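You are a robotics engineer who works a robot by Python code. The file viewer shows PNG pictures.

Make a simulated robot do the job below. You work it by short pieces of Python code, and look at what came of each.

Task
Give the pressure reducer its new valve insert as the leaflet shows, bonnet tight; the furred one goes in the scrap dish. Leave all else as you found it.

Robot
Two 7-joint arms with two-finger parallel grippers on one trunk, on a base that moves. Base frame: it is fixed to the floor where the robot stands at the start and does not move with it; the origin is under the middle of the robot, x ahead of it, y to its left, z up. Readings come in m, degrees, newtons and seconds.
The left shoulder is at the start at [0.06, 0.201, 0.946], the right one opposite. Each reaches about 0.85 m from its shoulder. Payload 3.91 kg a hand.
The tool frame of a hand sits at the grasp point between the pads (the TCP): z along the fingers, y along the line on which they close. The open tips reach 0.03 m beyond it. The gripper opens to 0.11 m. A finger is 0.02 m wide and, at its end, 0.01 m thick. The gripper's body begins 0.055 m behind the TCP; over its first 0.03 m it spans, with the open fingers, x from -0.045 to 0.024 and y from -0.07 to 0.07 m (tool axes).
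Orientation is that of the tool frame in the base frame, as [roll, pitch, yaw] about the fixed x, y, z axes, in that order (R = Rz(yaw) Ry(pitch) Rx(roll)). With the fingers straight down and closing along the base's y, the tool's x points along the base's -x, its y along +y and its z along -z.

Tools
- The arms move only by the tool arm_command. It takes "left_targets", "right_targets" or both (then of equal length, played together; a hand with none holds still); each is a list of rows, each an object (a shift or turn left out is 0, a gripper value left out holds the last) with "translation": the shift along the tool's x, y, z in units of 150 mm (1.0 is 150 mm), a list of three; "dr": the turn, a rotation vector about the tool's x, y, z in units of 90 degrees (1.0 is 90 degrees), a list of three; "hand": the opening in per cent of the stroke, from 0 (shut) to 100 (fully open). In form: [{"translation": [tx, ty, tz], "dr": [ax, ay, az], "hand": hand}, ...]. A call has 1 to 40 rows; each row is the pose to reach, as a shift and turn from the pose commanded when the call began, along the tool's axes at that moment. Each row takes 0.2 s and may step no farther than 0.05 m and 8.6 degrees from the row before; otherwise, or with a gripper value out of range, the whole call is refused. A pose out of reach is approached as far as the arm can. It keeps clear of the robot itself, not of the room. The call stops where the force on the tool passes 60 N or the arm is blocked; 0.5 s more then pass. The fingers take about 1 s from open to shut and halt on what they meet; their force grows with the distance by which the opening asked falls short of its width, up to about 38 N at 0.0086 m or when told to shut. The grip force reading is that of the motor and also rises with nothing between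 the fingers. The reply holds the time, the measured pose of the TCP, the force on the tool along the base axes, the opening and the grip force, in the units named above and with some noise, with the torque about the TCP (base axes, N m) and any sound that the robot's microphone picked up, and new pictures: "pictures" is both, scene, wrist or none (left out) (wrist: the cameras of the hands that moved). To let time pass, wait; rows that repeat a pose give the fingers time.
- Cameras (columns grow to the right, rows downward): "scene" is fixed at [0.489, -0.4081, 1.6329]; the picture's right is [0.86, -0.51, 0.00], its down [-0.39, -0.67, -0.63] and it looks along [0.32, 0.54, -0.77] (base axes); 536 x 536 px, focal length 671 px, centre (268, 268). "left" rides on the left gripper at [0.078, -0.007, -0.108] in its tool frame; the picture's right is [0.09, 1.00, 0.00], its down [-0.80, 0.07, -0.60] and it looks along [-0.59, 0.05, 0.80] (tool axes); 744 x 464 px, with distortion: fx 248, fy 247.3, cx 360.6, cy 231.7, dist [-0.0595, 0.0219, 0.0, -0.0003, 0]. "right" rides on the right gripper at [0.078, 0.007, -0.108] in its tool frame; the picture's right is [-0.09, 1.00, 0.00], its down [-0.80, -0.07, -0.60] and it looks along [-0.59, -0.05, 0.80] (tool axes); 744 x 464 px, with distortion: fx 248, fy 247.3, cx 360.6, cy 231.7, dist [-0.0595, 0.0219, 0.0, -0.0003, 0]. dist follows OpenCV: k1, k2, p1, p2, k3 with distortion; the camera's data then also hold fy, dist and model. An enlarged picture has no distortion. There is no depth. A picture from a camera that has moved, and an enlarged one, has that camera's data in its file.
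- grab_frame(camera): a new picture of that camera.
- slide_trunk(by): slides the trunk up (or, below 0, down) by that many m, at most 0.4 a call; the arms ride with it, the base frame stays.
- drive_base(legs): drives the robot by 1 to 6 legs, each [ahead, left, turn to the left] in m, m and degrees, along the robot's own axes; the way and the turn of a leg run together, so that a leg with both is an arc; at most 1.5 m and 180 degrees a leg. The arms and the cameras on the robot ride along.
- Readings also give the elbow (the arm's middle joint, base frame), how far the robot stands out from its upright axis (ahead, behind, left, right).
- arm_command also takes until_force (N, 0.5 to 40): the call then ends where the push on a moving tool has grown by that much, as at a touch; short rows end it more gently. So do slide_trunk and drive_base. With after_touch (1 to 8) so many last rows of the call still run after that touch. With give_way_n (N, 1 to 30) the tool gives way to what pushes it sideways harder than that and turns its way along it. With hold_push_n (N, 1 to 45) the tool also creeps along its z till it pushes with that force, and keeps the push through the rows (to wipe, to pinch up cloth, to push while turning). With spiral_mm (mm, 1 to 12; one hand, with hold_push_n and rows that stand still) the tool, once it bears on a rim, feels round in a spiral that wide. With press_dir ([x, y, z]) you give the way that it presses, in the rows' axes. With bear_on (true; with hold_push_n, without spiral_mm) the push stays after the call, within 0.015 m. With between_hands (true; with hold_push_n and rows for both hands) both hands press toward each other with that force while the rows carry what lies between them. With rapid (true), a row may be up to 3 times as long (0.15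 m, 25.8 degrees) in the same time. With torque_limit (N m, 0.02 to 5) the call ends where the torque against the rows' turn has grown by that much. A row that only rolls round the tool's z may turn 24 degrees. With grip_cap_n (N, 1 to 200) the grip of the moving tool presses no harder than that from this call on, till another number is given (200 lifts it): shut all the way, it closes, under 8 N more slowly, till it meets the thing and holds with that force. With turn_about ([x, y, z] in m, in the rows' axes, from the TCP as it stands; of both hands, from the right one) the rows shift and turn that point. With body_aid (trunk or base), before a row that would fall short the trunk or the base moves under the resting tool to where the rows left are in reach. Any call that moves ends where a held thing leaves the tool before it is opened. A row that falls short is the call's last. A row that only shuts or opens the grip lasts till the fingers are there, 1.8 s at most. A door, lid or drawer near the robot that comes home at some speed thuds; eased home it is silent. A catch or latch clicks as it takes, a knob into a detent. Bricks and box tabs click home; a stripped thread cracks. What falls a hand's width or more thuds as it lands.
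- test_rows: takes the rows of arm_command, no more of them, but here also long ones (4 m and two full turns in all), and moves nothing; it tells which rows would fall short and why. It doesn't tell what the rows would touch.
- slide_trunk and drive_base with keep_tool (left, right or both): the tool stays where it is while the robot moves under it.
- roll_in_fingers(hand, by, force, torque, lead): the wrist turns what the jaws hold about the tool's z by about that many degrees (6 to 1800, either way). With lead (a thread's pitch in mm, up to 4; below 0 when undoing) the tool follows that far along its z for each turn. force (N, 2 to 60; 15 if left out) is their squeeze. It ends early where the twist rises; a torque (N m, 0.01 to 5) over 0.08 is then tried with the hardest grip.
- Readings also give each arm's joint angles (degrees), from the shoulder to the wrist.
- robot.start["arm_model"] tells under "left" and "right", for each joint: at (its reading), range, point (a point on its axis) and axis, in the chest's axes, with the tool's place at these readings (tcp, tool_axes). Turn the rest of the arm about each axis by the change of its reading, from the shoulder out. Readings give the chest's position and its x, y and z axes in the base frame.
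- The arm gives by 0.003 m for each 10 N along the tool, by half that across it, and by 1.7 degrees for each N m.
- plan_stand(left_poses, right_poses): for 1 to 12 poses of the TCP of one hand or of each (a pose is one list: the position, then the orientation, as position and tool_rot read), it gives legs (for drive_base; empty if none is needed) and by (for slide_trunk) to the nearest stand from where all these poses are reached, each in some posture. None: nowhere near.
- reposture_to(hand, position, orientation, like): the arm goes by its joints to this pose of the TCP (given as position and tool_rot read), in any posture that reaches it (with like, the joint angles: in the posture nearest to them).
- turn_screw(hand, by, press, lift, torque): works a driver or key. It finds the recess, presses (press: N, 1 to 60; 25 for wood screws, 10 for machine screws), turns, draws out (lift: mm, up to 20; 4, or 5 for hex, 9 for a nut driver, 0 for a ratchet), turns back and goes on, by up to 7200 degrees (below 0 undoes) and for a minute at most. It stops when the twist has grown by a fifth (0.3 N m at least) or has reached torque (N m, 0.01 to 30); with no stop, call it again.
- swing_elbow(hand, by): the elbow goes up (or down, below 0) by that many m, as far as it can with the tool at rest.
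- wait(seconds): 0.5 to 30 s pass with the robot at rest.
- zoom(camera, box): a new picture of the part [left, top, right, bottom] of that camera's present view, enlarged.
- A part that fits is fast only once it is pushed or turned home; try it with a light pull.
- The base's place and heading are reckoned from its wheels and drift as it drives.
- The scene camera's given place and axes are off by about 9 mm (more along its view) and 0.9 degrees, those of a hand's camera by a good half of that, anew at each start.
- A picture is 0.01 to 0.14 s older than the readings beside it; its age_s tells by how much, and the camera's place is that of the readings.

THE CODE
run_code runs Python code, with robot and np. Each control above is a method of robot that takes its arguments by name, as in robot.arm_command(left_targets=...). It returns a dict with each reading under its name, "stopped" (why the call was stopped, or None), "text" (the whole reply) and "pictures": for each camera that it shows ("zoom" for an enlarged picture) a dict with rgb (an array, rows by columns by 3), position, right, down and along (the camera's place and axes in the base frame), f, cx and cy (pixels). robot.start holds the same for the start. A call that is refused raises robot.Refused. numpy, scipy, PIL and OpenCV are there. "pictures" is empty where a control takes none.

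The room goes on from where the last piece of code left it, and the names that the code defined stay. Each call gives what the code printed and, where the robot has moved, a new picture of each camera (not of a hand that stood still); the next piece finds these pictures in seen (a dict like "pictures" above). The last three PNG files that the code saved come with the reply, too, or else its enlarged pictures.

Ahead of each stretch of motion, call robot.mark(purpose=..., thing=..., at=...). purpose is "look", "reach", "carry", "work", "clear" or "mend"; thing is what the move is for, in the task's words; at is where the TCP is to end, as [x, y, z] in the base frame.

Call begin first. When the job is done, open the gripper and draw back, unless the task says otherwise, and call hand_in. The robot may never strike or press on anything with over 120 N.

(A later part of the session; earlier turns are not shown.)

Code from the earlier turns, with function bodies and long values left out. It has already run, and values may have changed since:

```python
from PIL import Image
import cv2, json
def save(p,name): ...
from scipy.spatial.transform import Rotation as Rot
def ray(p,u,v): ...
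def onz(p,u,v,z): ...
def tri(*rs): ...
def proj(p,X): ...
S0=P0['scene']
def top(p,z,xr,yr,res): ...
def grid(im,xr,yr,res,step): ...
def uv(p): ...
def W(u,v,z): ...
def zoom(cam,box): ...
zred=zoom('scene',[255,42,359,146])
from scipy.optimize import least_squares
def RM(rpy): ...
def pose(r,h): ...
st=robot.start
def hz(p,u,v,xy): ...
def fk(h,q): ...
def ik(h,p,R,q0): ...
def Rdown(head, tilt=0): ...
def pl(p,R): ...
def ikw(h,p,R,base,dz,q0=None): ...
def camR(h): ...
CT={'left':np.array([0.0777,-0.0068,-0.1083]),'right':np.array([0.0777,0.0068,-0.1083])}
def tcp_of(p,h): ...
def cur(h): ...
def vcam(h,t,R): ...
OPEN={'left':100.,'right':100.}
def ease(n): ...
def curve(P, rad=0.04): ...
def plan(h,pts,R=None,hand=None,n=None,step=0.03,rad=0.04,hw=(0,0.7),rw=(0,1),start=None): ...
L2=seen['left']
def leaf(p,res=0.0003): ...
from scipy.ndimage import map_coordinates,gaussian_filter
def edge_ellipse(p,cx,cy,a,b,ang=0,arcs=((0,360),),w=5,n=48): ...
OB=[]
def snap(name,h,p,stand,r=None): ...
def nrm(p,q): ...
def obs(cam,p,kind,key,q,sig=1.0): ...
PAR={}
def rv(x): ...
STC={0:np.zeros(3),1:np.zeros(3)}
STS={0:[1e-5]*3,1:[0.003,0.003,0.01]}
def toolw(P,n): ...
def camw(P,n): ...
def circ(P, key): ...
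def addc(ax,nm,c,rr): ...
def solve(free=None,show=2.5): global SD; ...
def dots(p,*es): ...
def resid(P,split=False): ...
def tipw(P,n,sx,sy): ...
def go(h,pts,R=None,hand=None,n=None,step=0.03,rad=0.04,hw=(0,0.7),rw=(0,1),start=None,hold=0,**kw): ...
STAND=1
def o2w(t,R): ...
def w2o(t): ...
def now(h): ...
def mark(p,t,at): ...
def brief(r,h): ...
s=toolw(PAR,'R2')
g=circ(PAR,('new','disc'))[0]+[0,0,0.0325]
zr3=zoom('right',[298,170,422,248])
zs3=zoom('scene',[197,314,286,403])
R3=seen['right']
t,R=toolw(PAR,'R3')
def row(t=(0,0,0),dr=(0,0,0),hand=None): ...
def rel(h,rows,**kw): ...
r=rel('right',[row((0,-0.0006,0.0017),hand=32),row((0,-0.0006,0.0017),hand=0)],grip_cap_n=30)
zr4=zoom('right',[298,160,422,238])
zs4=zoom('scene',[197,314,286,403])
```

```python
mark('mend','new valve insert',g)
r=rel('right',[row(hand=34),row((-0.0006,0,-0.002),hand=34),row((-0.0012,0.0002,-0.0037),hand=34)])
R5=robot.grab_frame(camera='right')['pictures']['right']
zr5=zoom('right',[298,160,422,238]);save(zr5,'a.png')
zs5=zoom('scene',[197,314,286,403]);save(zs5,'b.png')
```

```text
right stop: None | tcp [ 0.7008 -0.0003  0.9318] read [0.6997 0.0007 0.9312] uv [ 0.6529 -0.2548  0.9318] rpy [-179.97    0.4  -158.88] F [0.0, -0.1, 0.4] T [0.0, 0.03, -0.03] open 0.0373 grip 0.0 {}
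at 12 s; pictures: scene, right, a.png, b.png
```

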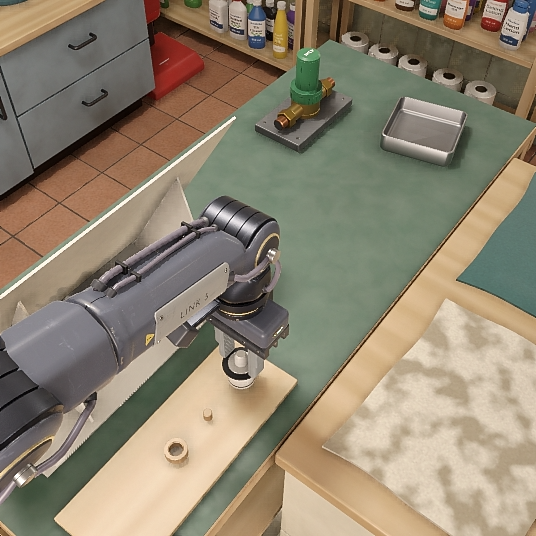

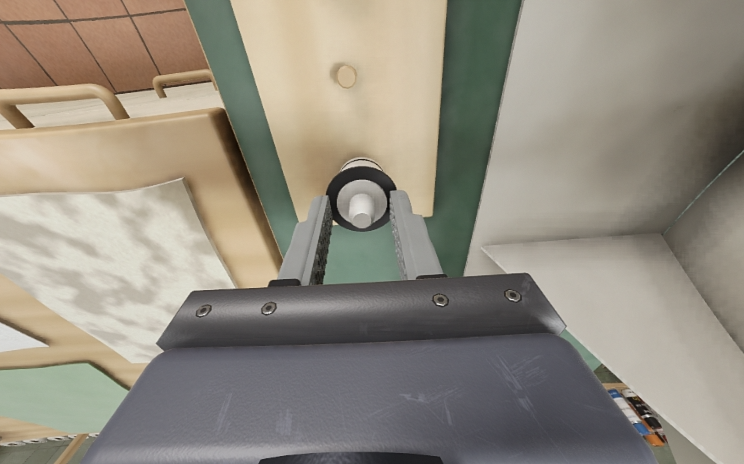

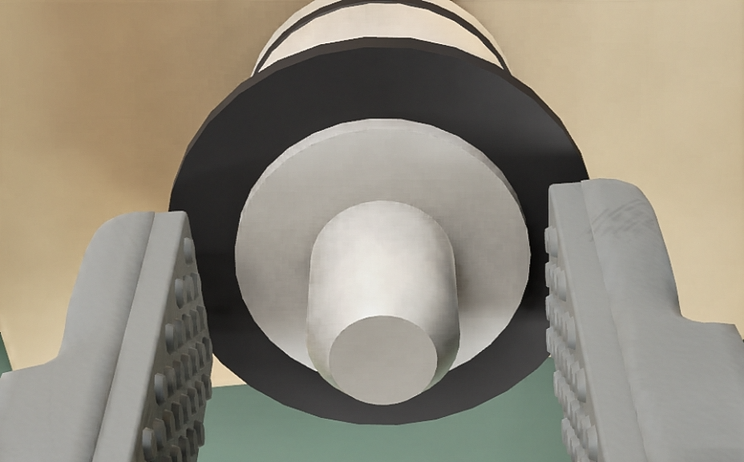

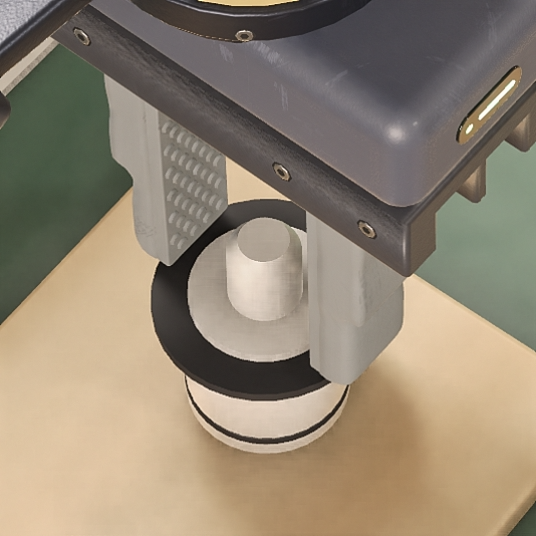

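```python
def camt(h):
    e=PAR['he_'+h];return CT[h]+e[:3],rv(e[3:])@camR(h)
def circ_tool(h,p,q,rr=None,z=None):
    c,Rc=camt(h);d=nrm(p,q)@Rc.T
    def f(x):
        zz,r_=(x[2],rr) if z is None else (z,x[2])
        s=(zz-c[2])/d[:,2];X=c+d*s[:,None];return (np.hypot(X[:,0]-x[0],X[:,1]-x[1])-r_)/s*p['f']
    s=least_squares(f,[0,0,0.04 if z is None else 0.015],loss='soft_l1',x_scale=0.001);return s.x,round(float(np.sqrt(np.mean(s.fun**2))),2)
a=circ_tool('right',zr5,edge_ellipse(zr5,382,255,147,130,ang=-5,arcs=((-15,50),(135,200)),w=6),PAR['r_disc'][0]);print(a)
b=circ_tool('right',zr5,edge_ellipse(zr5,383,360,54,44,w=4),z=a[0][2]-0.0191);print(b)
if a[0][2]>0.0312:
    d=(a[0][0],a[0][1],0)
    mark('reach','new valve insert',g)
    r=rel('right',[row(d,hand=30),row(d,hand=0)],grip_cap_n=30)
    zr4=zoom('right',[298,160,422,238]);save(zr4,'a.png')
    zs4=zoom('scene',[197,314,286,403]);save(zs4,'b.png')
```

```text
(array([0.0001, 0.001 , 0.0324]), 0.24)
(array([-0.0001,  0.0009,  0.0055]), 0.76)
right stop: None | tcp [0.7    0.0017 0.9328] read [0.6999 0.0011 0.9321] uv [ 0.6528 -0.2527  0.9328] rpy [-179.96    0.35 -158.94] F [0.5, -0.5, 2.3] T [0.04, -0.01, 0.0] open 0.0147 grip 27.6 {}
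at 13 s; pictures: scene, right, a.png, b.png
```

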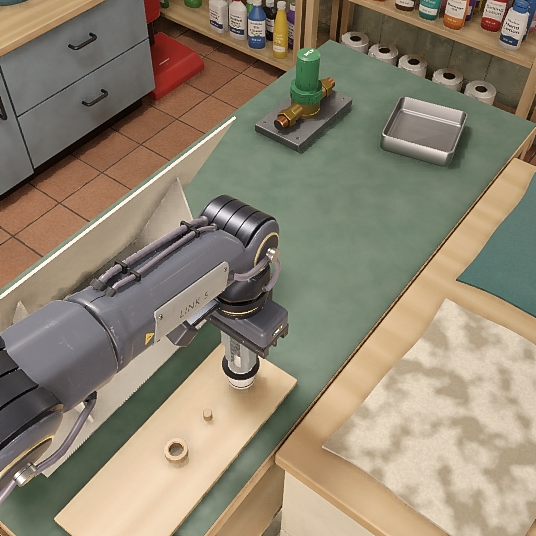

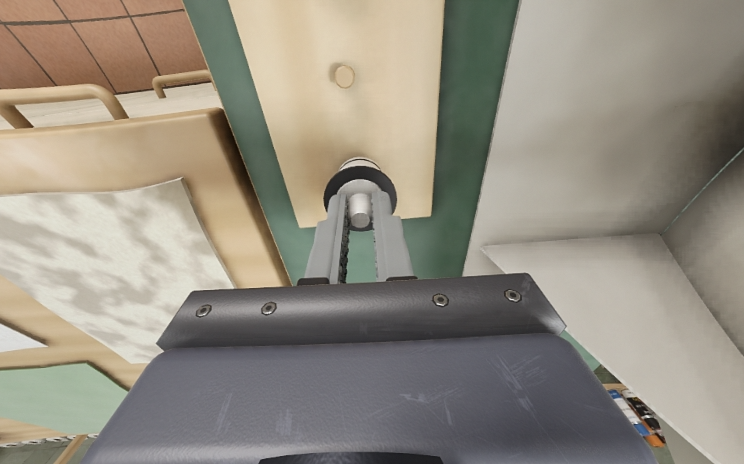

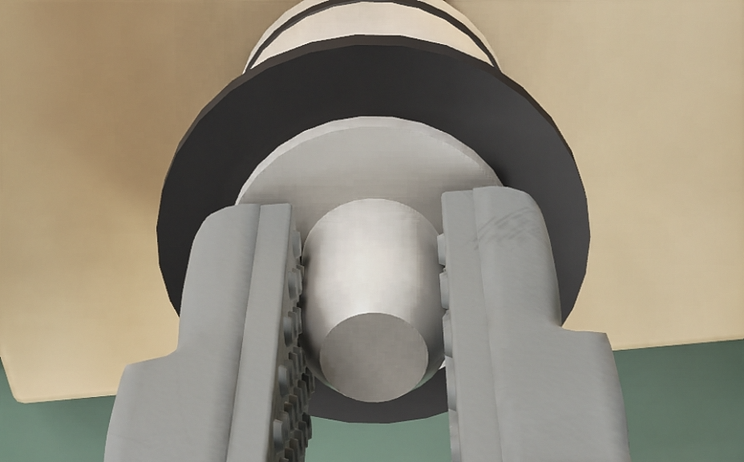

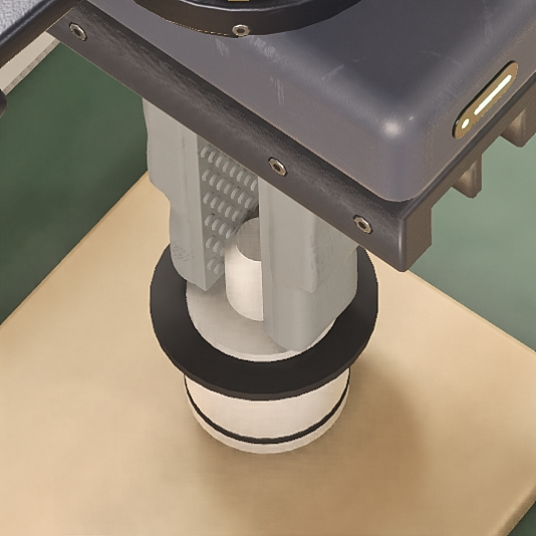

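```python
def cal(p,n='scene'):
    c,Rc=camw(PAR,n);d=dict(p);d.update(position=c,right=Rc[:,0],down=Rc[:,1],along=Rc[:,2]);return d
Sc=cal(S0);ZT=0.849
for n,q in dict(tfl=(330,40),tfr=(536,125),tl=(175,155),plate1=(255,131),plate2=(298,152),plate3=(352,107),dish1=(383,148),dish2=(450,168),dish3=(466,125)).items(): print(n,uv(onz(Sc,*q,ZT)))
X,e=tri(ray(cal(zred),277,57),ray(cal(L2,'L2'),434,240));print('bonnet top',uv(X),e)
print(uv(onz(cal(zred),260,351,ZT+0.016)))
t,R=now('right');tr_=W(0.40,-0.22,1.25)
ra=plan('right',[t+[0,0,0.1],W(0.56,-0.26,1.2),tr_],Rdown(21.3),n=15,rad=0.07,start=(t,R))
la=plan('left',[W(0.43,0.10,1.2)],Rdown(21.3),hand=75,n=15,start=now('left'))
print(robot.test_rows(left_targets=la,right_targets=ra)['text'])
mark('carry','new valve insert',tr_)
r=robot.arm_command(left_targets=la,right_targets=ra);OPEN['left']=75
brief(r,'left');brief(r,'right');print(r['stands out'])
```

```text
tfl [1.4261 0.1373 0.849 ]
tfr [ 1.4295 -0.3342  0.849 ]
tl [0.937  0.1362 0.849 ]
plate1 [1.0803 0.0677 0.849 ]
plate2 [ 1.0823 -0.0302  0.849 ]
plate3 [ 1.256 -0.032  0.849]
dish1 [ 1.1888 -0.1439  0.849 ]
dish2 [ 1.2168 -0.2654  0.849 ]
dish3 [ 1.3454 -0.2306  0.849 ]
bonnet top [1.1664 0.017  0.9895] [0.00047701953169221274, 0.0004770195316920384]
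[1.173  0.0202 0.865 ]
every row is in reach
left stop: None | tcp [0.3643 0.2497 1.1987] read [0.3655 0.2506 1.1974] uv [0.4301 0.1003 1.1987] rpy [ 179.97    0.47 -158.69] F [0.2, 0.2, -0.1] T [0.04, 0.02, -0.02] open 0.0818 grip 0.1 {}
right stop: None | tcp [ 0.4539 -0.0587  1.2514] read [ 0.4535 -0.0599  1.2511] uv [ 0.4015 -0.2195  1.2514] rpy [ 179.89   -0.36 -158.9 ] F [0.3, -0.4, -0.5] T [0.0, 0.05, 0.0] open 0.0147 grip 27.3 {}
[0.482, 0.287, 0.34, 0.378]
at 16 s; pictures: scene, right, left
```

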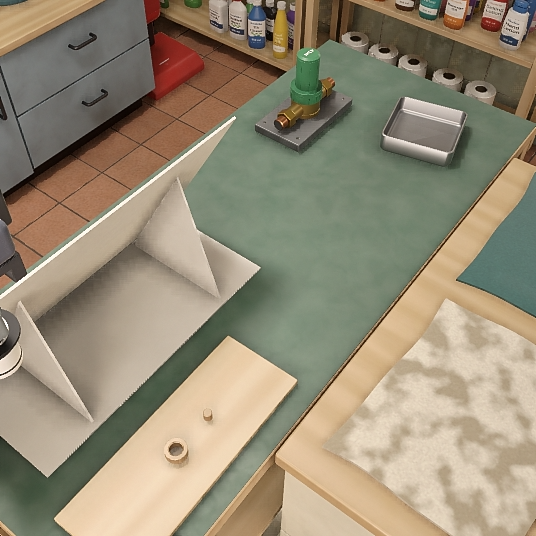

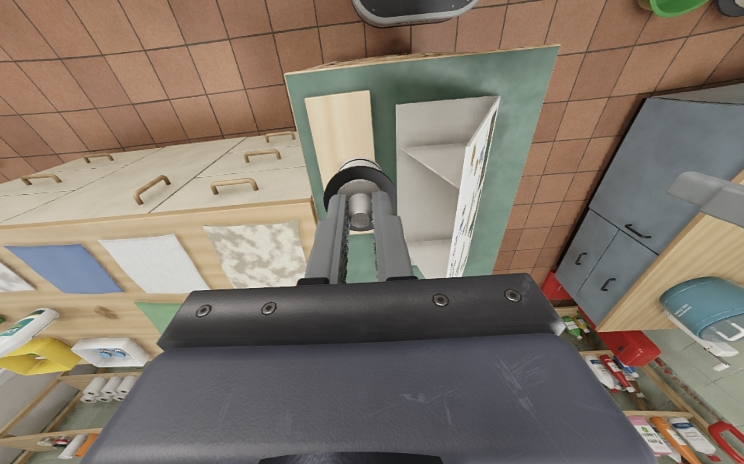

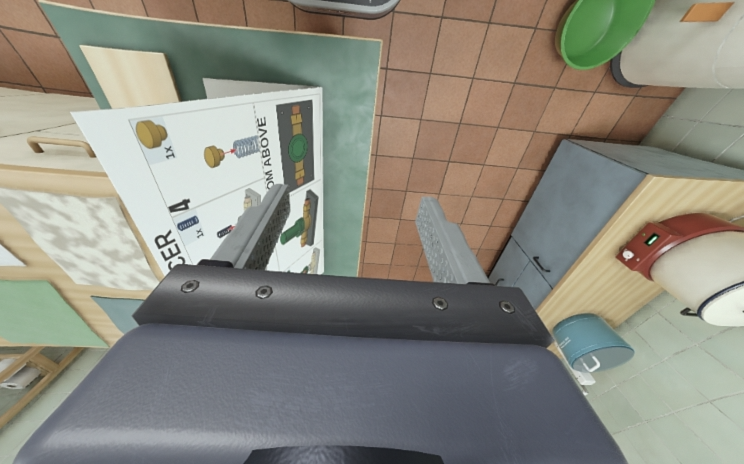

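```python
mark('reach','bonnet',W(1.168,0.018,0.98))
r=robot.drive_base(legs=[[0,0.51,0],[0.88,0.02,0],[0.228,0.1335,-90]]);print(r['text'])
b=r['robot x, y, heading'];print(uv(np.array([b[0],b[1],0])))
```

```text
t: 27.4
left_position: [1.0887, 0.4925, 1.1986]
left_tool_rot: [179.9, 0.2, 110.0]
left_ft_force: [0.8, -0.4, 0.7]
left_wrist_torque: [0.02, 0.01, -0.03]
left_opening: 0.0818
left_grip_force: 0.0
left_joint angles: [-25.6, 19.9, 6.1, 76.6, -19.3, 93.9, 31.6]
left_elbow: [1.1549, 0.7974, 1.3806]
right_position: [0.7781, 0.4102, 1.2521]
right_tool_rot: [179.9, -0.3, 110.0]
right_ft_force: [0.0, -0.1, -0.8]
right_wrist_torque: [-0.03, 0.02, 0.02]
right_opening: 0.0147
right_grip_force: 27.2
right_joint angles: [-12.7, 8.5, 7.3, 74.2, -20.3, 103.8, 16.5]
right_elbow: [0.5955, 0.6522, 1.3845]
trunk travel left (down, up): [-0.51, 0.08]
robot x, y, heading: [0.8487, 0.86, -69.8]
stands out: [0.482, 0.287, 0.34, 0.378]
chest position: [0.8475, 0.8612, 1.0658]
chest axes: [[0.3442, -0.9389, -0.0014], [0.9389, 0.3442, 0.0003], [0.0002, -0.0014, 1.0]]
cut short: leg 3
[1.1031 0.493  0.    ]
at 27 s; pictures: scene, right, left
```

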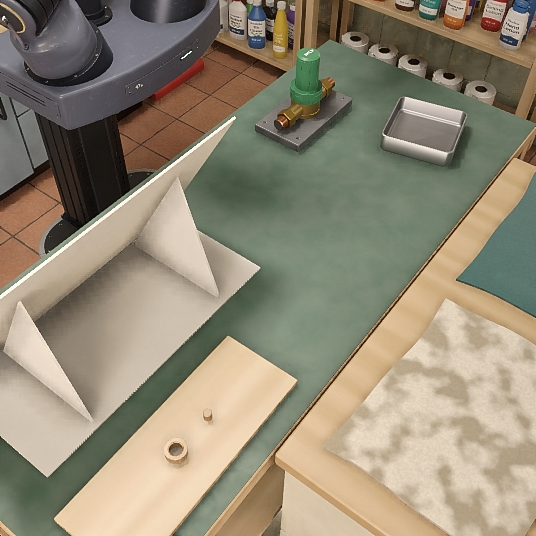

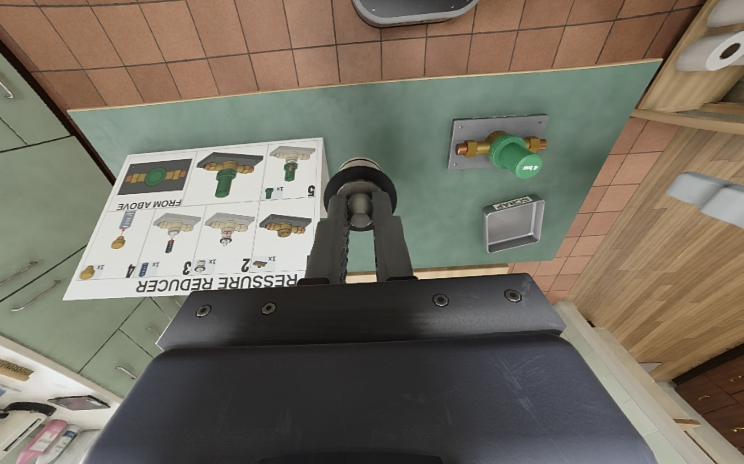

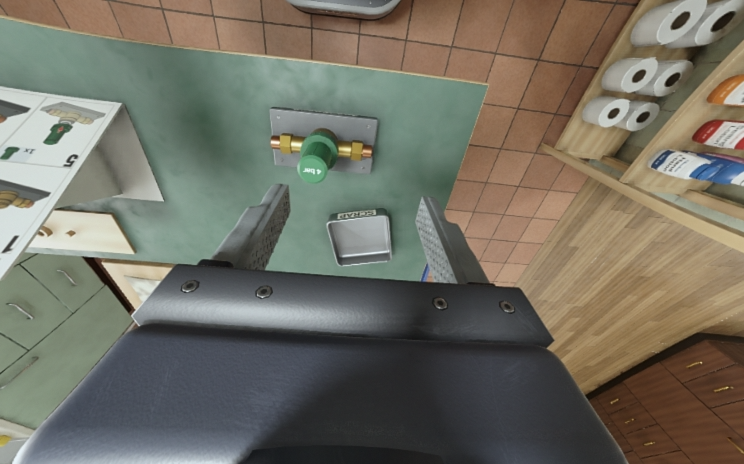

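```python
print(r['stopped'])
rD=r;L6=seen['left'];R6=seen['right']
zl6=zoom('left',[258,102,390,185]);zr6=zoom('right',[437,106,561,184])
zl6a=zoom('left',[230,165,354,243]);zl6b=zoom('left',[320,190,444,268])
Image.fromarray(np.vstack([np.hstack([zl6['rgb'],zr6['rgb']]),np.hstack([zl6a['rgb'],zl6b['rgb']])])).save('a.png')
zs6=zoom('scene',[261,44,350,133]);Image.fromarray(cv2.resize(zs6['rgb'],None,fx=2,fy=2,interpolation=cv2.INTER_CUBIC)).save('b.png')
zlf=zoom('right',[130,130,340,290]);save(dict(rgb=zlf['rgb'][::-1,::-1]),'c.png')
```

```text
None
at 27 s; pictures: a.png, b.png, c.png
```

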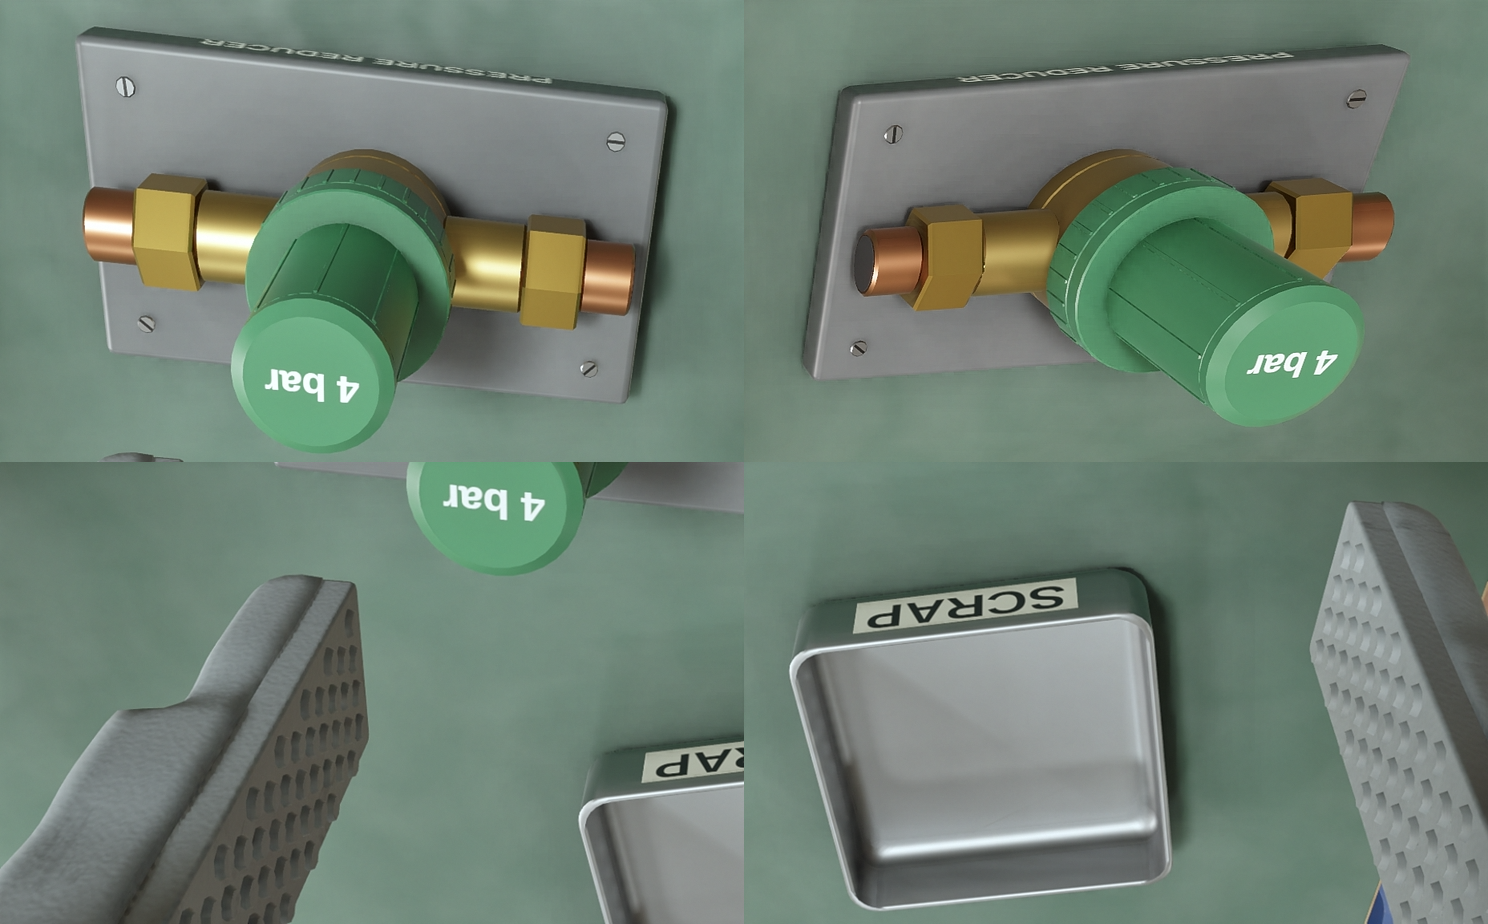

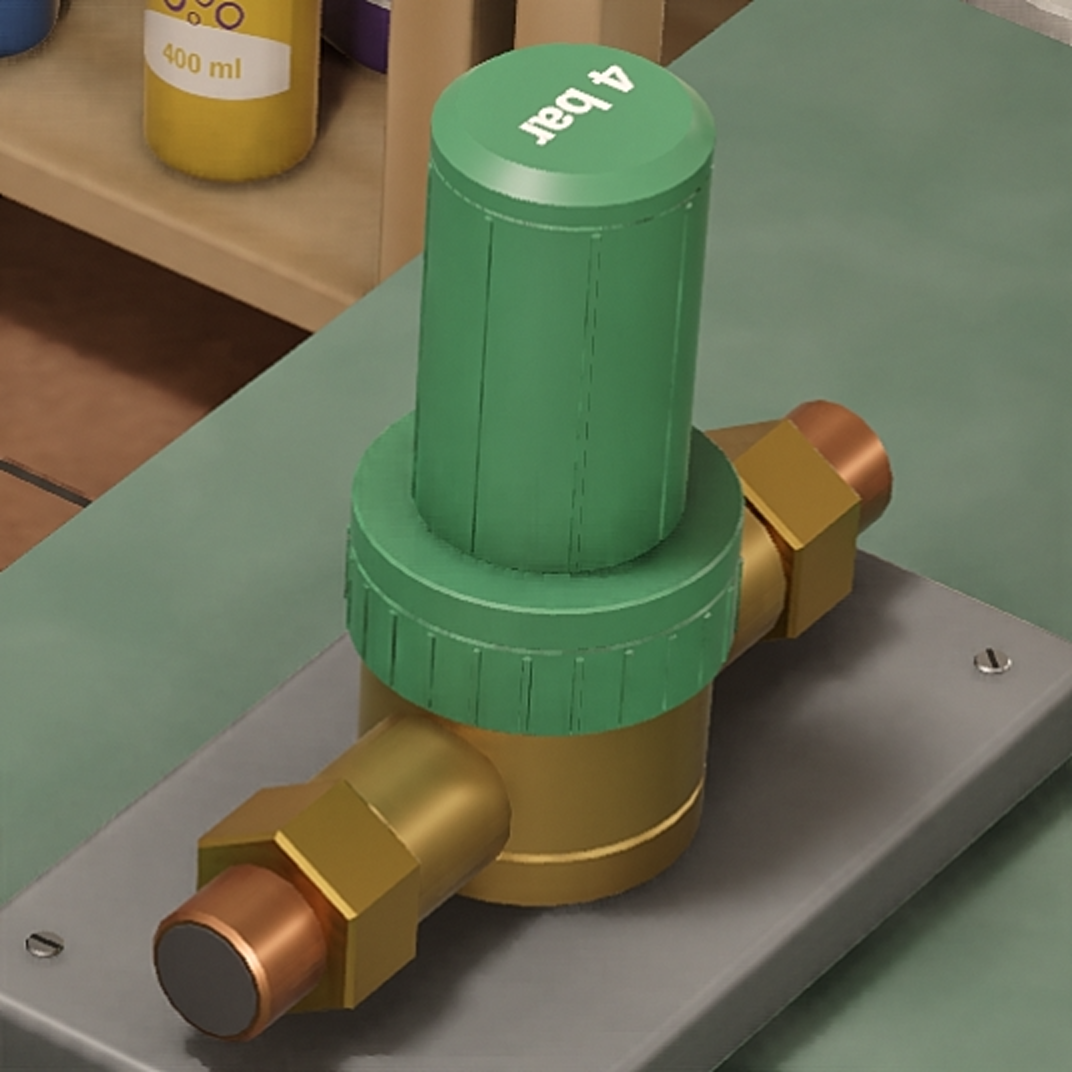

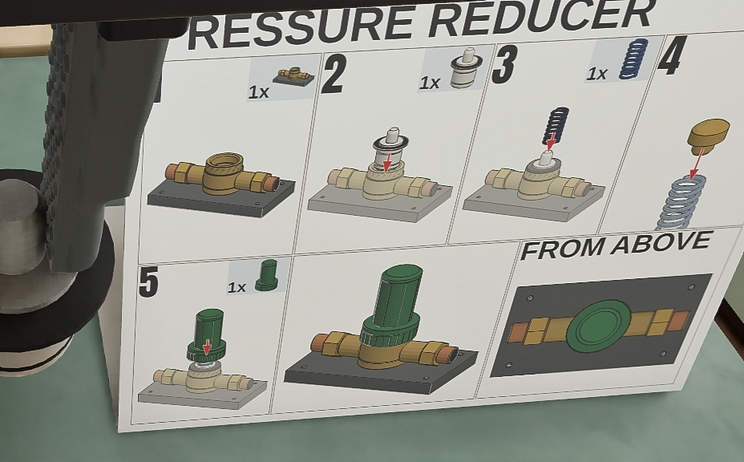

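```python
STAND=2;STC[2]=np.array([0.8487,0.86,0]);STS[2]=[0.03,0.03,0.04]
snap('L6','left',L6,2,rD);snap('R6','right',R6,2,rD)
def h2(x,y): return ((x-0.5)/2,(y-0.5)/2)
obs('L6',zl6,'pt','A',(125.5,87));obs('R6',zr6,'pt','A',(150,134));obs('scene',zs6,'pt','A',h2(44,942))
obs('L6',zl6,'pt','B',(616,141.5));obs('R6',zr6,'pt','B',(613.5,98.5))
obs('L6',zl6,'pt','C',(146,324));obs('R6',zr6,'pt','C',(115,348.5));obs('scene',zred,'pt','C',(219.5,495))
obs('L6',zl6,'pt','D',(589,368.5));obs('scene',zs6,'pt','D',h2(992,659))
obs('L6',zl6a,'tip',('L6',1,-1),(355,582-462),1.5);obs('L6',zl6a,'tip',('L6',-1,-1),(369,739-462),1.5)
obs('L6',zl6b,'tip',('L6',1,1),(1350-744,503-462),1.5);obs('L6',zl6b,'tip',('L6',-1,1),(1310-744,651-462),1.5)
obs('R6',R6,'pt','tnl',(66,110));obs('R6',R6,'pt','lnt',(62,300),1.5)
obs('R6',R6,'pt','tfl',(663,59));obs('L6',L6,'pt','tfl',(488,84));obs('scene',zred,'pt','tfl',(383,-8),4)
obs('L6',L6,'pt','bfl',(136,254),1.5) if False else None
addc('red','top',W(1.167,0.017,0.99),0.016);addc('red','topcyl',W(1.167,0.017,0.986),0.02);addc('red','collar',W(1.167,0.017,0.925),0.029);addc('red','collarbot',W(1.167,0.017,0.903),0.029)
ea=edge_ellipse(zl6,313,378,82,75,arcs=((15,165),),w=4);eb=edge_ellipse(zr6,541,358,83,66,ang=-27,arcs=((5,130),),w=5)
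obs('L6',zl6,'circ',('red','topcyl'),ea,1);obs('R6',zr6,'circ',('red','topcyl'),eb,1.5)
obs('scene',zs6,'circ',('red','topcyl'),[h2(431,122),h2(716,128),h2(572,207)],1)
obs('L6',zl6,'circ',('red','top'),[(243,379),(379,383),(312,316),(311,443)],1.2)
obs('scene',zs6,'circ',('red','top'),[h2(575,43),h2(572,174)],1)
obs('scene',zs6,'circ',('red','collar'),[h2(351,490),h2(745,500),h2(548,611)],1)
obs('L6',zl6,'circ',('red','collar'),[(246,283),(450,292),(348,192)],1.5)
obs('scene',zs6,'circ',('red','collarbot'),[h2(347,615),h2(738,625),h2(545,735)],1)
solve()
for k in PAR:
    if k[:2] in('he','b_','ti','sc') or 'red' in k or k[:2]=='r_': print(k,PAR[k],SD[k])
for k in 'ABCD': print(k,uv(PAR['p_'+k]))
print(uv(np.mean([PAR['p_'+k] for k in 'ABCD'],0)),uv(circ(PAR,('red','top'))[0]),uv(PAR['p_tfl']),uv(PAR['p_tnl']))
Lc=cal(L6,'L6');Rc6=cal(R6,'R6');Sc=cal(S0)
X,e=tri(ray(Lc,360,241),ray(Rc6,513.5,227),ray(Sc,425,124));print('dish rim centre',uv(X),e);DISH=X
B=list(o2w(STC[2],np.eye(3))[0][:2])+[-69.8+np.degrees(PAR['b_2'][2])];print(uv(np.array([B[0],B[1],0])),B[2])
for ti in(0,10): print(ikw('left',np.array([X[0],X[1],0.93]),Rdown(-69,ti),B,0.12))
Image.fromarray(np.vstack([dots(zl6,ea),dots(zr6,eb)])).save('a.png')
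```

```text
big R3 ('new', 'stemtop') 2.6
  big L6 A [-5.3  0.7]
  big L6 B [-0.6  3.5]
  big R6 C [ 4.1 -1. ]
  big R6 ('red', 'topcyl') 9.7
  big L6 ('red', 'collar') 3.1
rms 1.33
r_dia [0.0245] [0.0001]
r_stemtop [0.0055] [0.]
r_disc [0.0165] [0.0001]
tip [0.0002 0.0003] [0. 0.]
scene [-0.0049 -0.0032  0.0036  0.0067 -0.0193 -0.0012] [0.0024 0.0019 0.0023 0.002  0.002  0.0046]
he_left [ 0.0029  0.0047 -0.0007  0.0115 -0.0003 -0.0053] [0.0004 0.0005 0.0004 0.0023 0.0027 0.0016]
he_right [ 0.0049  0.0003 -0.0009  0.0005 -0.0027 -0.005 ] [0.0003 0.0003 0.0004 0.0014 0.002  0.0013]
b_0 [0. 0. 0.] [0. 0. 0.]
b_1 [-0.0001  0.0002 -0.0084] [0.001  0.0019 0.0035]
a_red [1.0729 0.4279] [0.0025 0.0035]
z_redtop [0.9974] [0.0016]
r_top [0.0166] [0.0001]
z_redtopcyl [0.9946] [0.0016]
r_topcyl [0.0202] [0.0001]
z_redcollar [0.9332] [0.0018]
r_collar [0.029] [0.0002]
z_redcollarbot [0.9117] [0.0018]
r_collarbot [0.0294] [0.0002]
b_2 [ 0.0042 -0.0041  0.0372] [0.0038 0.0032 0.0052]
A [1.0795 0.0437 0.8795]
B [1.228  0.0436 0.8786]
C [ 1.0805 -0.0292  0.8794]
D [ 1.2278 -0.0276  0.88  ]
[1.154  0.0076 0.8794] [1.1551 0.0089 0.9974] [1.4088 0.1267 0.8604] [0.3331 0.1249 0.8537]
dish rim centre [ 1.2396 -0.1905  0.8905] [0.0015485168087908188, 0.002100014553184755, 0.0033406164524381957]
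[1.1055 0.4876 0.    ] -67.66771878721919
(array([ -8.,  73.,   3.,  28., -22.,  83.,  11.]), np.float64(0.0), [array([1.3 , 0.11, 1.17]), array([ 1.24, -0.19,  1.14])])
(array([ -9.,  64.,   2.,  47., -25.,  64.,  17.]), np.float64(0.0), [array([1.32, 0.13, 1.22]), array([ 1.24, -0.15,  1.13])])
at 27 s; pictures: a.png
```

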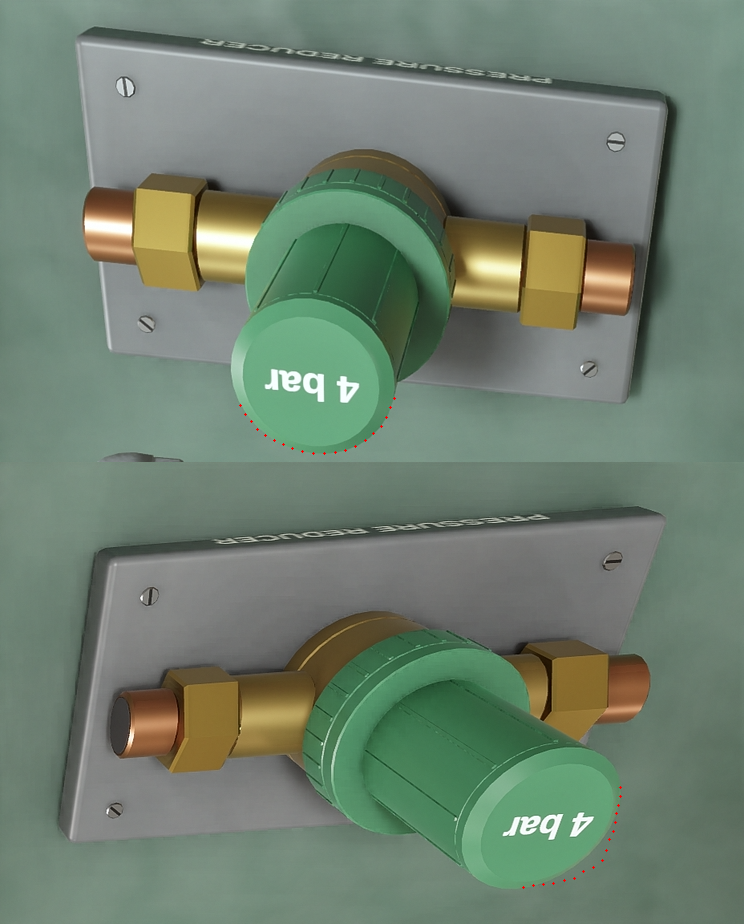

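```python
OB[:]=[o for o in OB if not(o['cam']=='R6' and o['kind']=='circ')]
eb=edge_ellipse(zr6,540,355,85,66,ang=-30,arcs=((5,130),),w=8)
def edge_circle(p,n,C,rr,arcs=((0,360),),w=5,N=48,Rm=None):
    # arcs: degrees about the axis, 0 = toward the camera
    pc=cal(p,n) if isinstance(n,str) else n
    Rm=np.eye(3) if Rm is None else Rm
    dv=Rm.T@(pc['position']-C);a0=np.arctan2(dv[1],dv[0]);im=gaussian_filter(p['rgb'].astype(float),(0.7,0.7,0));out=[]
    for b0,b1 in arcs:
        for t in a0+np.radians(np.arange(b0,b1+.01,360/N)):
            f=lambda t: proj(pc,C+rr*Rm@np.array([np.cos(t),np.sin(t),0]))[0]
            q=f(t);tg=f(t+.01)-f(t-.01);nn=np.array([tg[1],-tg[0]]);nn/=np.linalg.norm(nn)
            if w==0: out.append(q);continue
            ss=np.arange(-w,w+.01,0.2);xy=q+ss[:,None]*nn
            pr=np.stack([map_coordinates(im[...,k],[xy[:,1],xy[:,0]],order=1,mode='nearest') for k in range(3)],1)
            g=np.linalg.norm(pr[6:]-pr[:-6],axis=1);out.append(xy[3+np.argmax(g)])
    return np.array(out)
solve(show=1.5)
def rep():
    for k in PAR:
        if k[:2] in('he','b_','ti','sc') or 'red' in k or k[:2]=='r_': print(k,PAR[k],SD.get(k))
rep()
for k in 'ABCD': print(k,uv(PAR['p_'+k]))
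print(PAR['s_L6'],PAR['s_R6'])
print([(p['f'],p['cx'],p['cy']) for p in(zl6,zr6)])
print(nrm(zr6,(150,134)),nrm(zr6,(613.5,98.5)))
Image.fromarray(dots(zr6,edge_circle(zr6,'R6',*circ(PAR,('red','topcyl')),w=0))).save('a.png')
```

```text
big R0 ('R0', -1, 1) [-0.2 -1.5]
  big R1 ('new', 'dia') 1.7
  big R2 peg [0.4 1.8]
  big R3 ('new', 'stemtop') 2.6
  big L6 ('red', 'collar') 1.5
rms 0.43
r_dia [0.0245] [0.0001]
r_stemtop [0.0055] [0.]
r_disc [0.0165] [0.0001]
tip [0.0002 0.0003] [0. 0.]
scene [-0.005  -0.0036  0.0023  0.0078 -0.0197 -0.0008] [0.0024 0.0018 0.0023 0.002  0.002  0.0046]
he_left [ 0.0021  0.0039 -0.0011  0.0071  0.0051 -0.0077] [0.0004 0.0005 0.0004 0.0024 0.0026 0.0016]
he_right [ 0.0053  0.0004 -0.0007  0.0019 -0.0052 -0.0059] [0.0003 0.0003 0.0004 0.0014 0.002  0.0013]
b_0 [0. 0. 0.] [0. 0. 0.]
b_1 [-0.0004 -0.     -0.0083] [0.001  0.0019 0.0035]
a_red [1.0784 0.4366] [0.0028 0.0039]
z_redtop [0.9912] [0.0019]
r_top [0.0169] [0.0001]
z_redtopcyl [0.9883] [0.0019]
r_topcyl [0.0207] [0.0001]
z_redcollar [0.9263] [0.0021]
r_collar [0.0294] [0.0002]
z_redcollarbot [0.9046] [0.0021]
r_collarbot [0.0297] [0.0002]
b_2 [0.0049 0.0066 0.0449] [0.0041 0.0035 0.0053]
A [1.088  0.051  0.8714]
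B [1.2378 0.0531 0.8714]
C [ 1.089  -0.0229  0.8715]
D [ 1.2386 -0.0207  0.8712]
[-0.      0.0003  0.0004  0.001   0.0009 -0.0005] [ 0.     -0.0003 -0.0002 -0.0009  0.0003  0.0001]
[(1329.3, 573.1, 713.4), (1384.0, -424.5, 730.9)]
[[ 0.4151 -0.4313  1.    ]] [[ 0.75   -0.4569  1.    ]]
at 27 s; pictures: a.png
```

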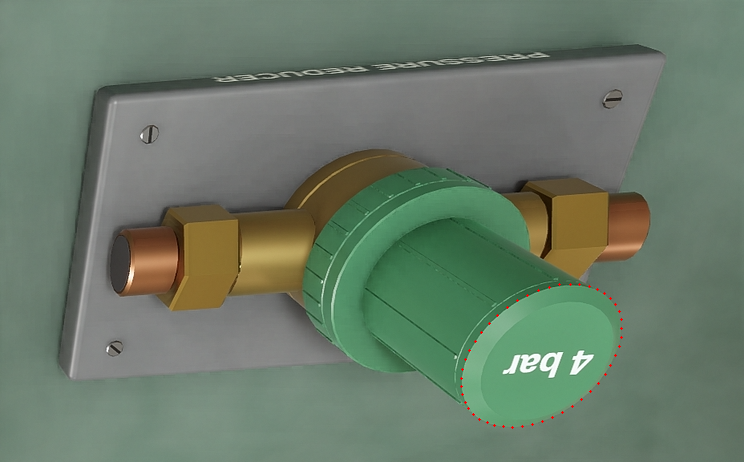

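```python
Lc=cal(L6,'L6');Rc6=cal(R6,'R6');Sc=cal(S0)
DISH,e=tri(ray(Lc,360,241),ray(Rc6,513.5,227),ray(Sc,425,124));print('dish',uv(DISH),e,'table',PAR['p_tfl'],PAR['p_tnl'])
CMD={}
def meas(r,h):
    t,R=o2w(*cur(h));t2,R2_=o2w(*pose(r,h))
    return (t+t2)/2,R@rv(0.4*Rot.from_matrix(R.T@R2_).as_rotvec())
def track(h,rows,r,free=True):
    tm,Rm=meas(r,h)
    if rows is None or r['stopped'] or h not in CMD: CMD[h]=(tm,Rm,1);return
    t,R,n=CMD[h];x=rows[-1]
    t=t+R@np.array(x['translation'])*0.15;R=R@rv(np.array(x['dr'])*np.pi/2)
    if free:
        k=max(1/(n+1),0.25);t=t+k*(tm-t);R=R@rv(k*Rot.from_matrix(R.T@Rm).as_rotvec());n+=1
    CMD[h]=(t,R,n)
track('left',None,rD);track('right',None,rD)
def rel(h,rows,free=True,**kw):
    global r
    r=robot.arm_command(**{h+'_targets':rows},**kw)
    for x in rows:
        if 'hand' in x: OPEN[h]=x['hand']
    track(h,None if ('hold_push_n' in kw or 'give_way_n' in kw) else rows,r,free);brief(r,h);print('   cmd',CMD[h][0].round(4),np.round(pl(*CMD[h][:2])[3:],2),'j',r[h+'_joint angles']);return r
def go(h,pts,R=None,hand=None,n=None,step=0.03,rad=0.04,hw=(0,0.7),rw=(0,1),hold=0,free=True,pre=(),**kw):
    rows=list(pre)+plan(h,pts,R,hand,n,step,rad,hw,rw,start=CMD[h][:2])
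    rows+=[dict(rows[-1]) for _ in range(hold)]
    return rel(h,rows,free,**kw)
def AX(z): return np.array([*PAR['a_red'],z])
HD=-67.5
rows=plan('left',[AX(1.09),AX(1.035)],Rdown(HD-175),hand=58,n=14,start=CMD['left'][:2])
try: print(robot.test_rows(left_targets=rows)['text'])
except robot.Refused as ex: print(ex)
mark('reach','bonnet',AX(0.966))
try: rel('left',rows)
except robot.Refused as ex:
    print(ex);go('left',[AX(1.09),AX(1.035)],Rdown(HD-175),hand=58,n=26)
L7=robot.grab_frame(camera='left')['pictures']['left'];r7=r
zl7=zoom('left',[236,100,476,250]);save(zl7,'a.png')
zl7t=zoom('left',[292,165,416,243]);save(zl7t,'b.png')
zs7=zoom('scene',[263,0,352,89]);Image.fromarray(cv2.resize(zs7['rgb'],None,fx=2,fy=2,interpolation=cv2.INTER_CUBIC)).save('c.png')
```

```text
dish [ 1.2523 -0.1853  0.8821] [0.001305604413076642, 0.0008580546452793384, 0.002032940952431444] table [1.2773 0.6467 0.847 ] [0.2636 0.2375 0.8499]
every row is in reach
row 2 steps farther than a row can; nothing moved
left stop: None | tcp [1.0783 0.4351 1.0341] read [1.0778 0.4355 1.0337] uv [1.1627 0.0137 1.0341] rpy [-179.95   -0.01  -62.31] F [0.1, -0.7, 0.0] T [0.01, 0.03, 0.0] open 0.0648 grip 0.1 {}
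   cmd [1.0782 0.4359 1.0344] [-179.94    0.02  -62.43] j [-5.1, 41.8, 33.7, 83.0, -39.5, 77.2, -126.5]
at 33 s; pictures: scene, left, a.png, b.png, c.png
```

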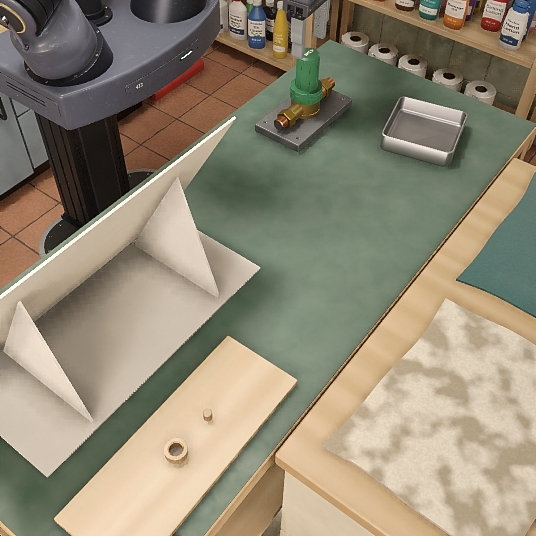

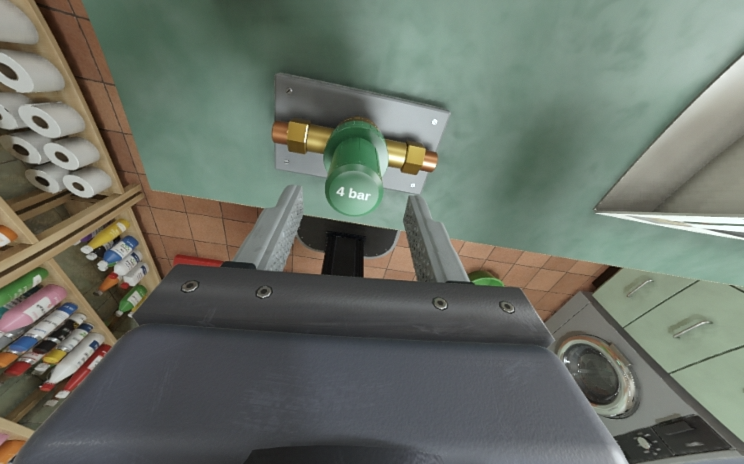

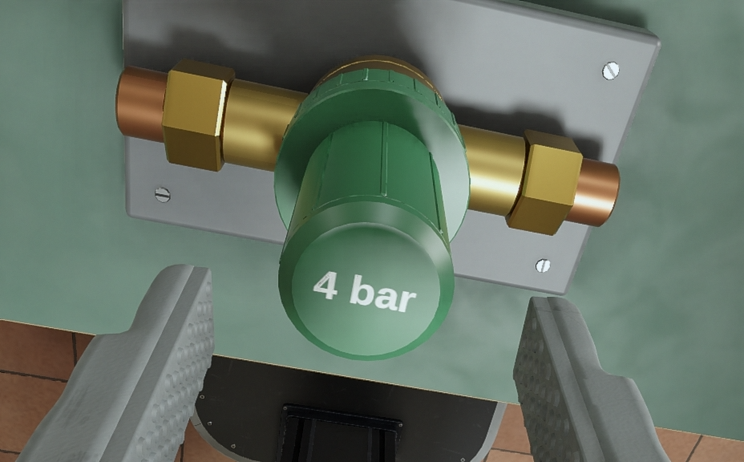

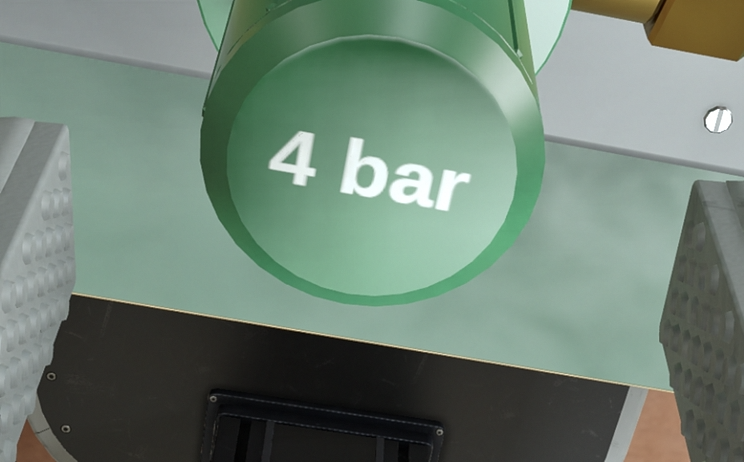

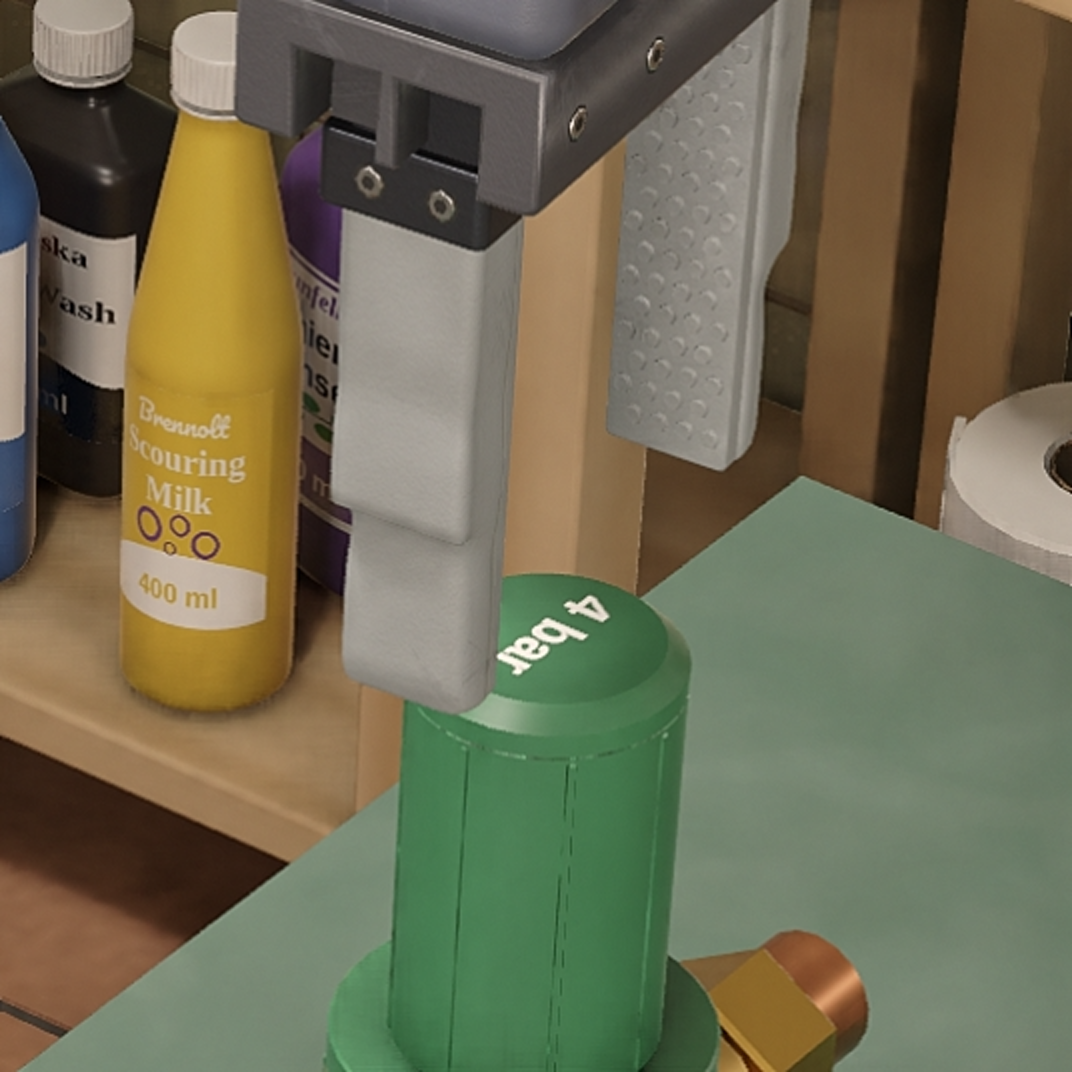

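```python
snap('L7','left',L7,2,r7)
obs('L7',zl7,'pt','A',(543,266),0.7);obs('L7',zl7,'pt','B',(162,195),0.7);obs('L7',zl7,'pt','C',(611,70.5),0.7);obs('L7',L7,'pt','D',(290,90.5),0.7)
obs('L7',zl7t,'tip',('L7',1,-1),(68,124),1.5);obs('L7',zl7t,'tip',('L7',-1,-1),(75,283),2);obs('L7',zl7t,'tip',('L7',1,1),(694,181),1.5);obs('L7',zl7t,'tip',('L7',-1,1),(659,335),2)
obs('scene',zs7,'tip',('L7',1,-1),h2(723,470),1);obs('scene',zs7,'tip',('L7',-1,-1),h2(607,431),1)
obs('scene',zs7,'pt','ls1',h2(577,122));obs('L7',L7,'pt','ls1',(507,307.5));obs('scene',zs7,'pt','ls2',h2(656,54));obs('L7',L7,'pt','ls2',(440,303.5))
OB[:]=[o for o in OB if not(o['cam']=='scene' and o['key']=='tfl')];obs('scene',zs7,'pt','tfl',h2(803,476),1.5)
ea=edge_ellipse(zl7t,372,155,171,150,ang=5,arcs=((0,180),),w=5)
obs('L7',zl7t,'circ',('red','topcyl'),ea,1)
solve(show=2);rep()
t,R=toolw(PAR,'L7');print(t,R.T@(circ(PAR,('red','topcyl'))[0]-t),pl(t,R))
Image.fromarray(dots(zl7t,ea)).save('a.png')
```

```text
big R3 ('new', 'stemtop') 2.6
  big L7 ('L7', -1, 1) [ 0.1 -2.3]
rms 0.44
r_dia [0.0245] [0.0001]
r_stemtop [0.0055] [0.]
r_disc [0.0165] [0.]
tip [0.0002 0.0003] [0. 0.]
scene [-0.0049 -0.0033  0.0025  0.0073 -0.0199 -0.0005] [0.0023 0.0017 0.0021 0.0017 0.0016 0.0045]
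he_left [ 0.0024  0.0039 -0.0009  0.0072  0.0032 -0.0079] [0.0003 0.0003 0.0003 0.0014 0.0017 0.0012]
he_right [ 0.0053  0.0004 -0.0006  0.0018 -0.0055 -0.0059] [0.0003 0.0002 0.0003 0.0013 0.0017 0.0013]
b_0 [0. 0. 0.] [0. 0. 0.]
b_1 [-0.0003 -0.0003 -0.008 ] [0.001  0.0019 0.0035]
a_red [1.0787 0.437 ] [0.0024 0.0032]
z_redtop [0.9907] [0.0007]
r_top [0.0169] [0.0001]
z_redtopcyl [0.9879] [0.0007]
r_topcyl [0.0205] [0.0001]
z_redcollar [0.9259] [0.0008]
r_collar [0.0294] [0.0002]
z_redcollarbot [0.9042] [0.0009]
r_collarbot [0.0297] [0.0002]
b_2 [0.0049 0.0077 0.0444] [0.004  0.0026 0.0047]
[1.0776 0.4367 1.0343] [ 0.0003 -0.0011  0.0465] [1.0775626475263995, 0.43671316079750816, 1.034324672151831, -179.94628710775612, 0.03086327360034736, -62.3450347744069]
at 33 s; pictures: a.png
```

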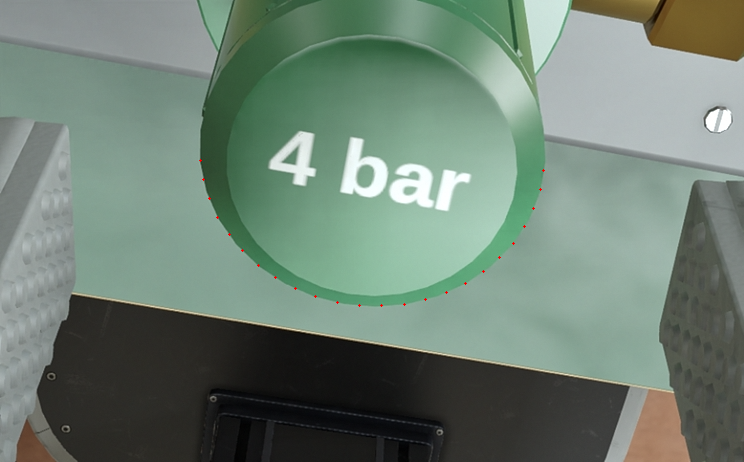

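```python
CMD['left']=(t+[0.0003,0.0002,0],R,3);track('right',None,r7)
mark('reach','bonnet',AX(0.968))
rows=plan('left',[AX(1.01),AX(0.968)],Rdown(HD-175),hand=50,n=5,hw=(0.4,1),start=CMD['left'][:2])
rows.append(dict(rows[-1],hand=0.))
rel('left',rows)
def views(h,sb=(261,44,350,133),wb=(286,130,436,262),k=1.5):
    global ZW,ZS,FW
    FW=robot.grab_frame(camera=h)['pictures'][h]
    ZW=zoom(h,wb);ZS=zoom('scene',sb);save(ZW,'a.png');Image.fromarray(cv2.resize(ZS['rgb'],None,fx=2,fy=2,interpolation=cv2.INTER_CUBIC)).save('b.png')
views('left')
```

```text
left stop: None | tcp [1.0775 0.4367 0.9692] read [1.078  0.4376 0.9698] uv [1.1626 0.0155 0.9692] rpy [179.93   0.13 -62.47] F [-0.9, 1.0, 2.6] T [-0.07, -0.03, -0.03] open 0.0404 grip 38.0 {}
   cmd [1.0785 0.437  0.9684] [179.99   0.03 -62.51] j [-3.4, 46.2, 31.0, 88.3, -43.0, 68.1, -124.3]
at 35 s; pictures: scene, left, a.png, b.png
```

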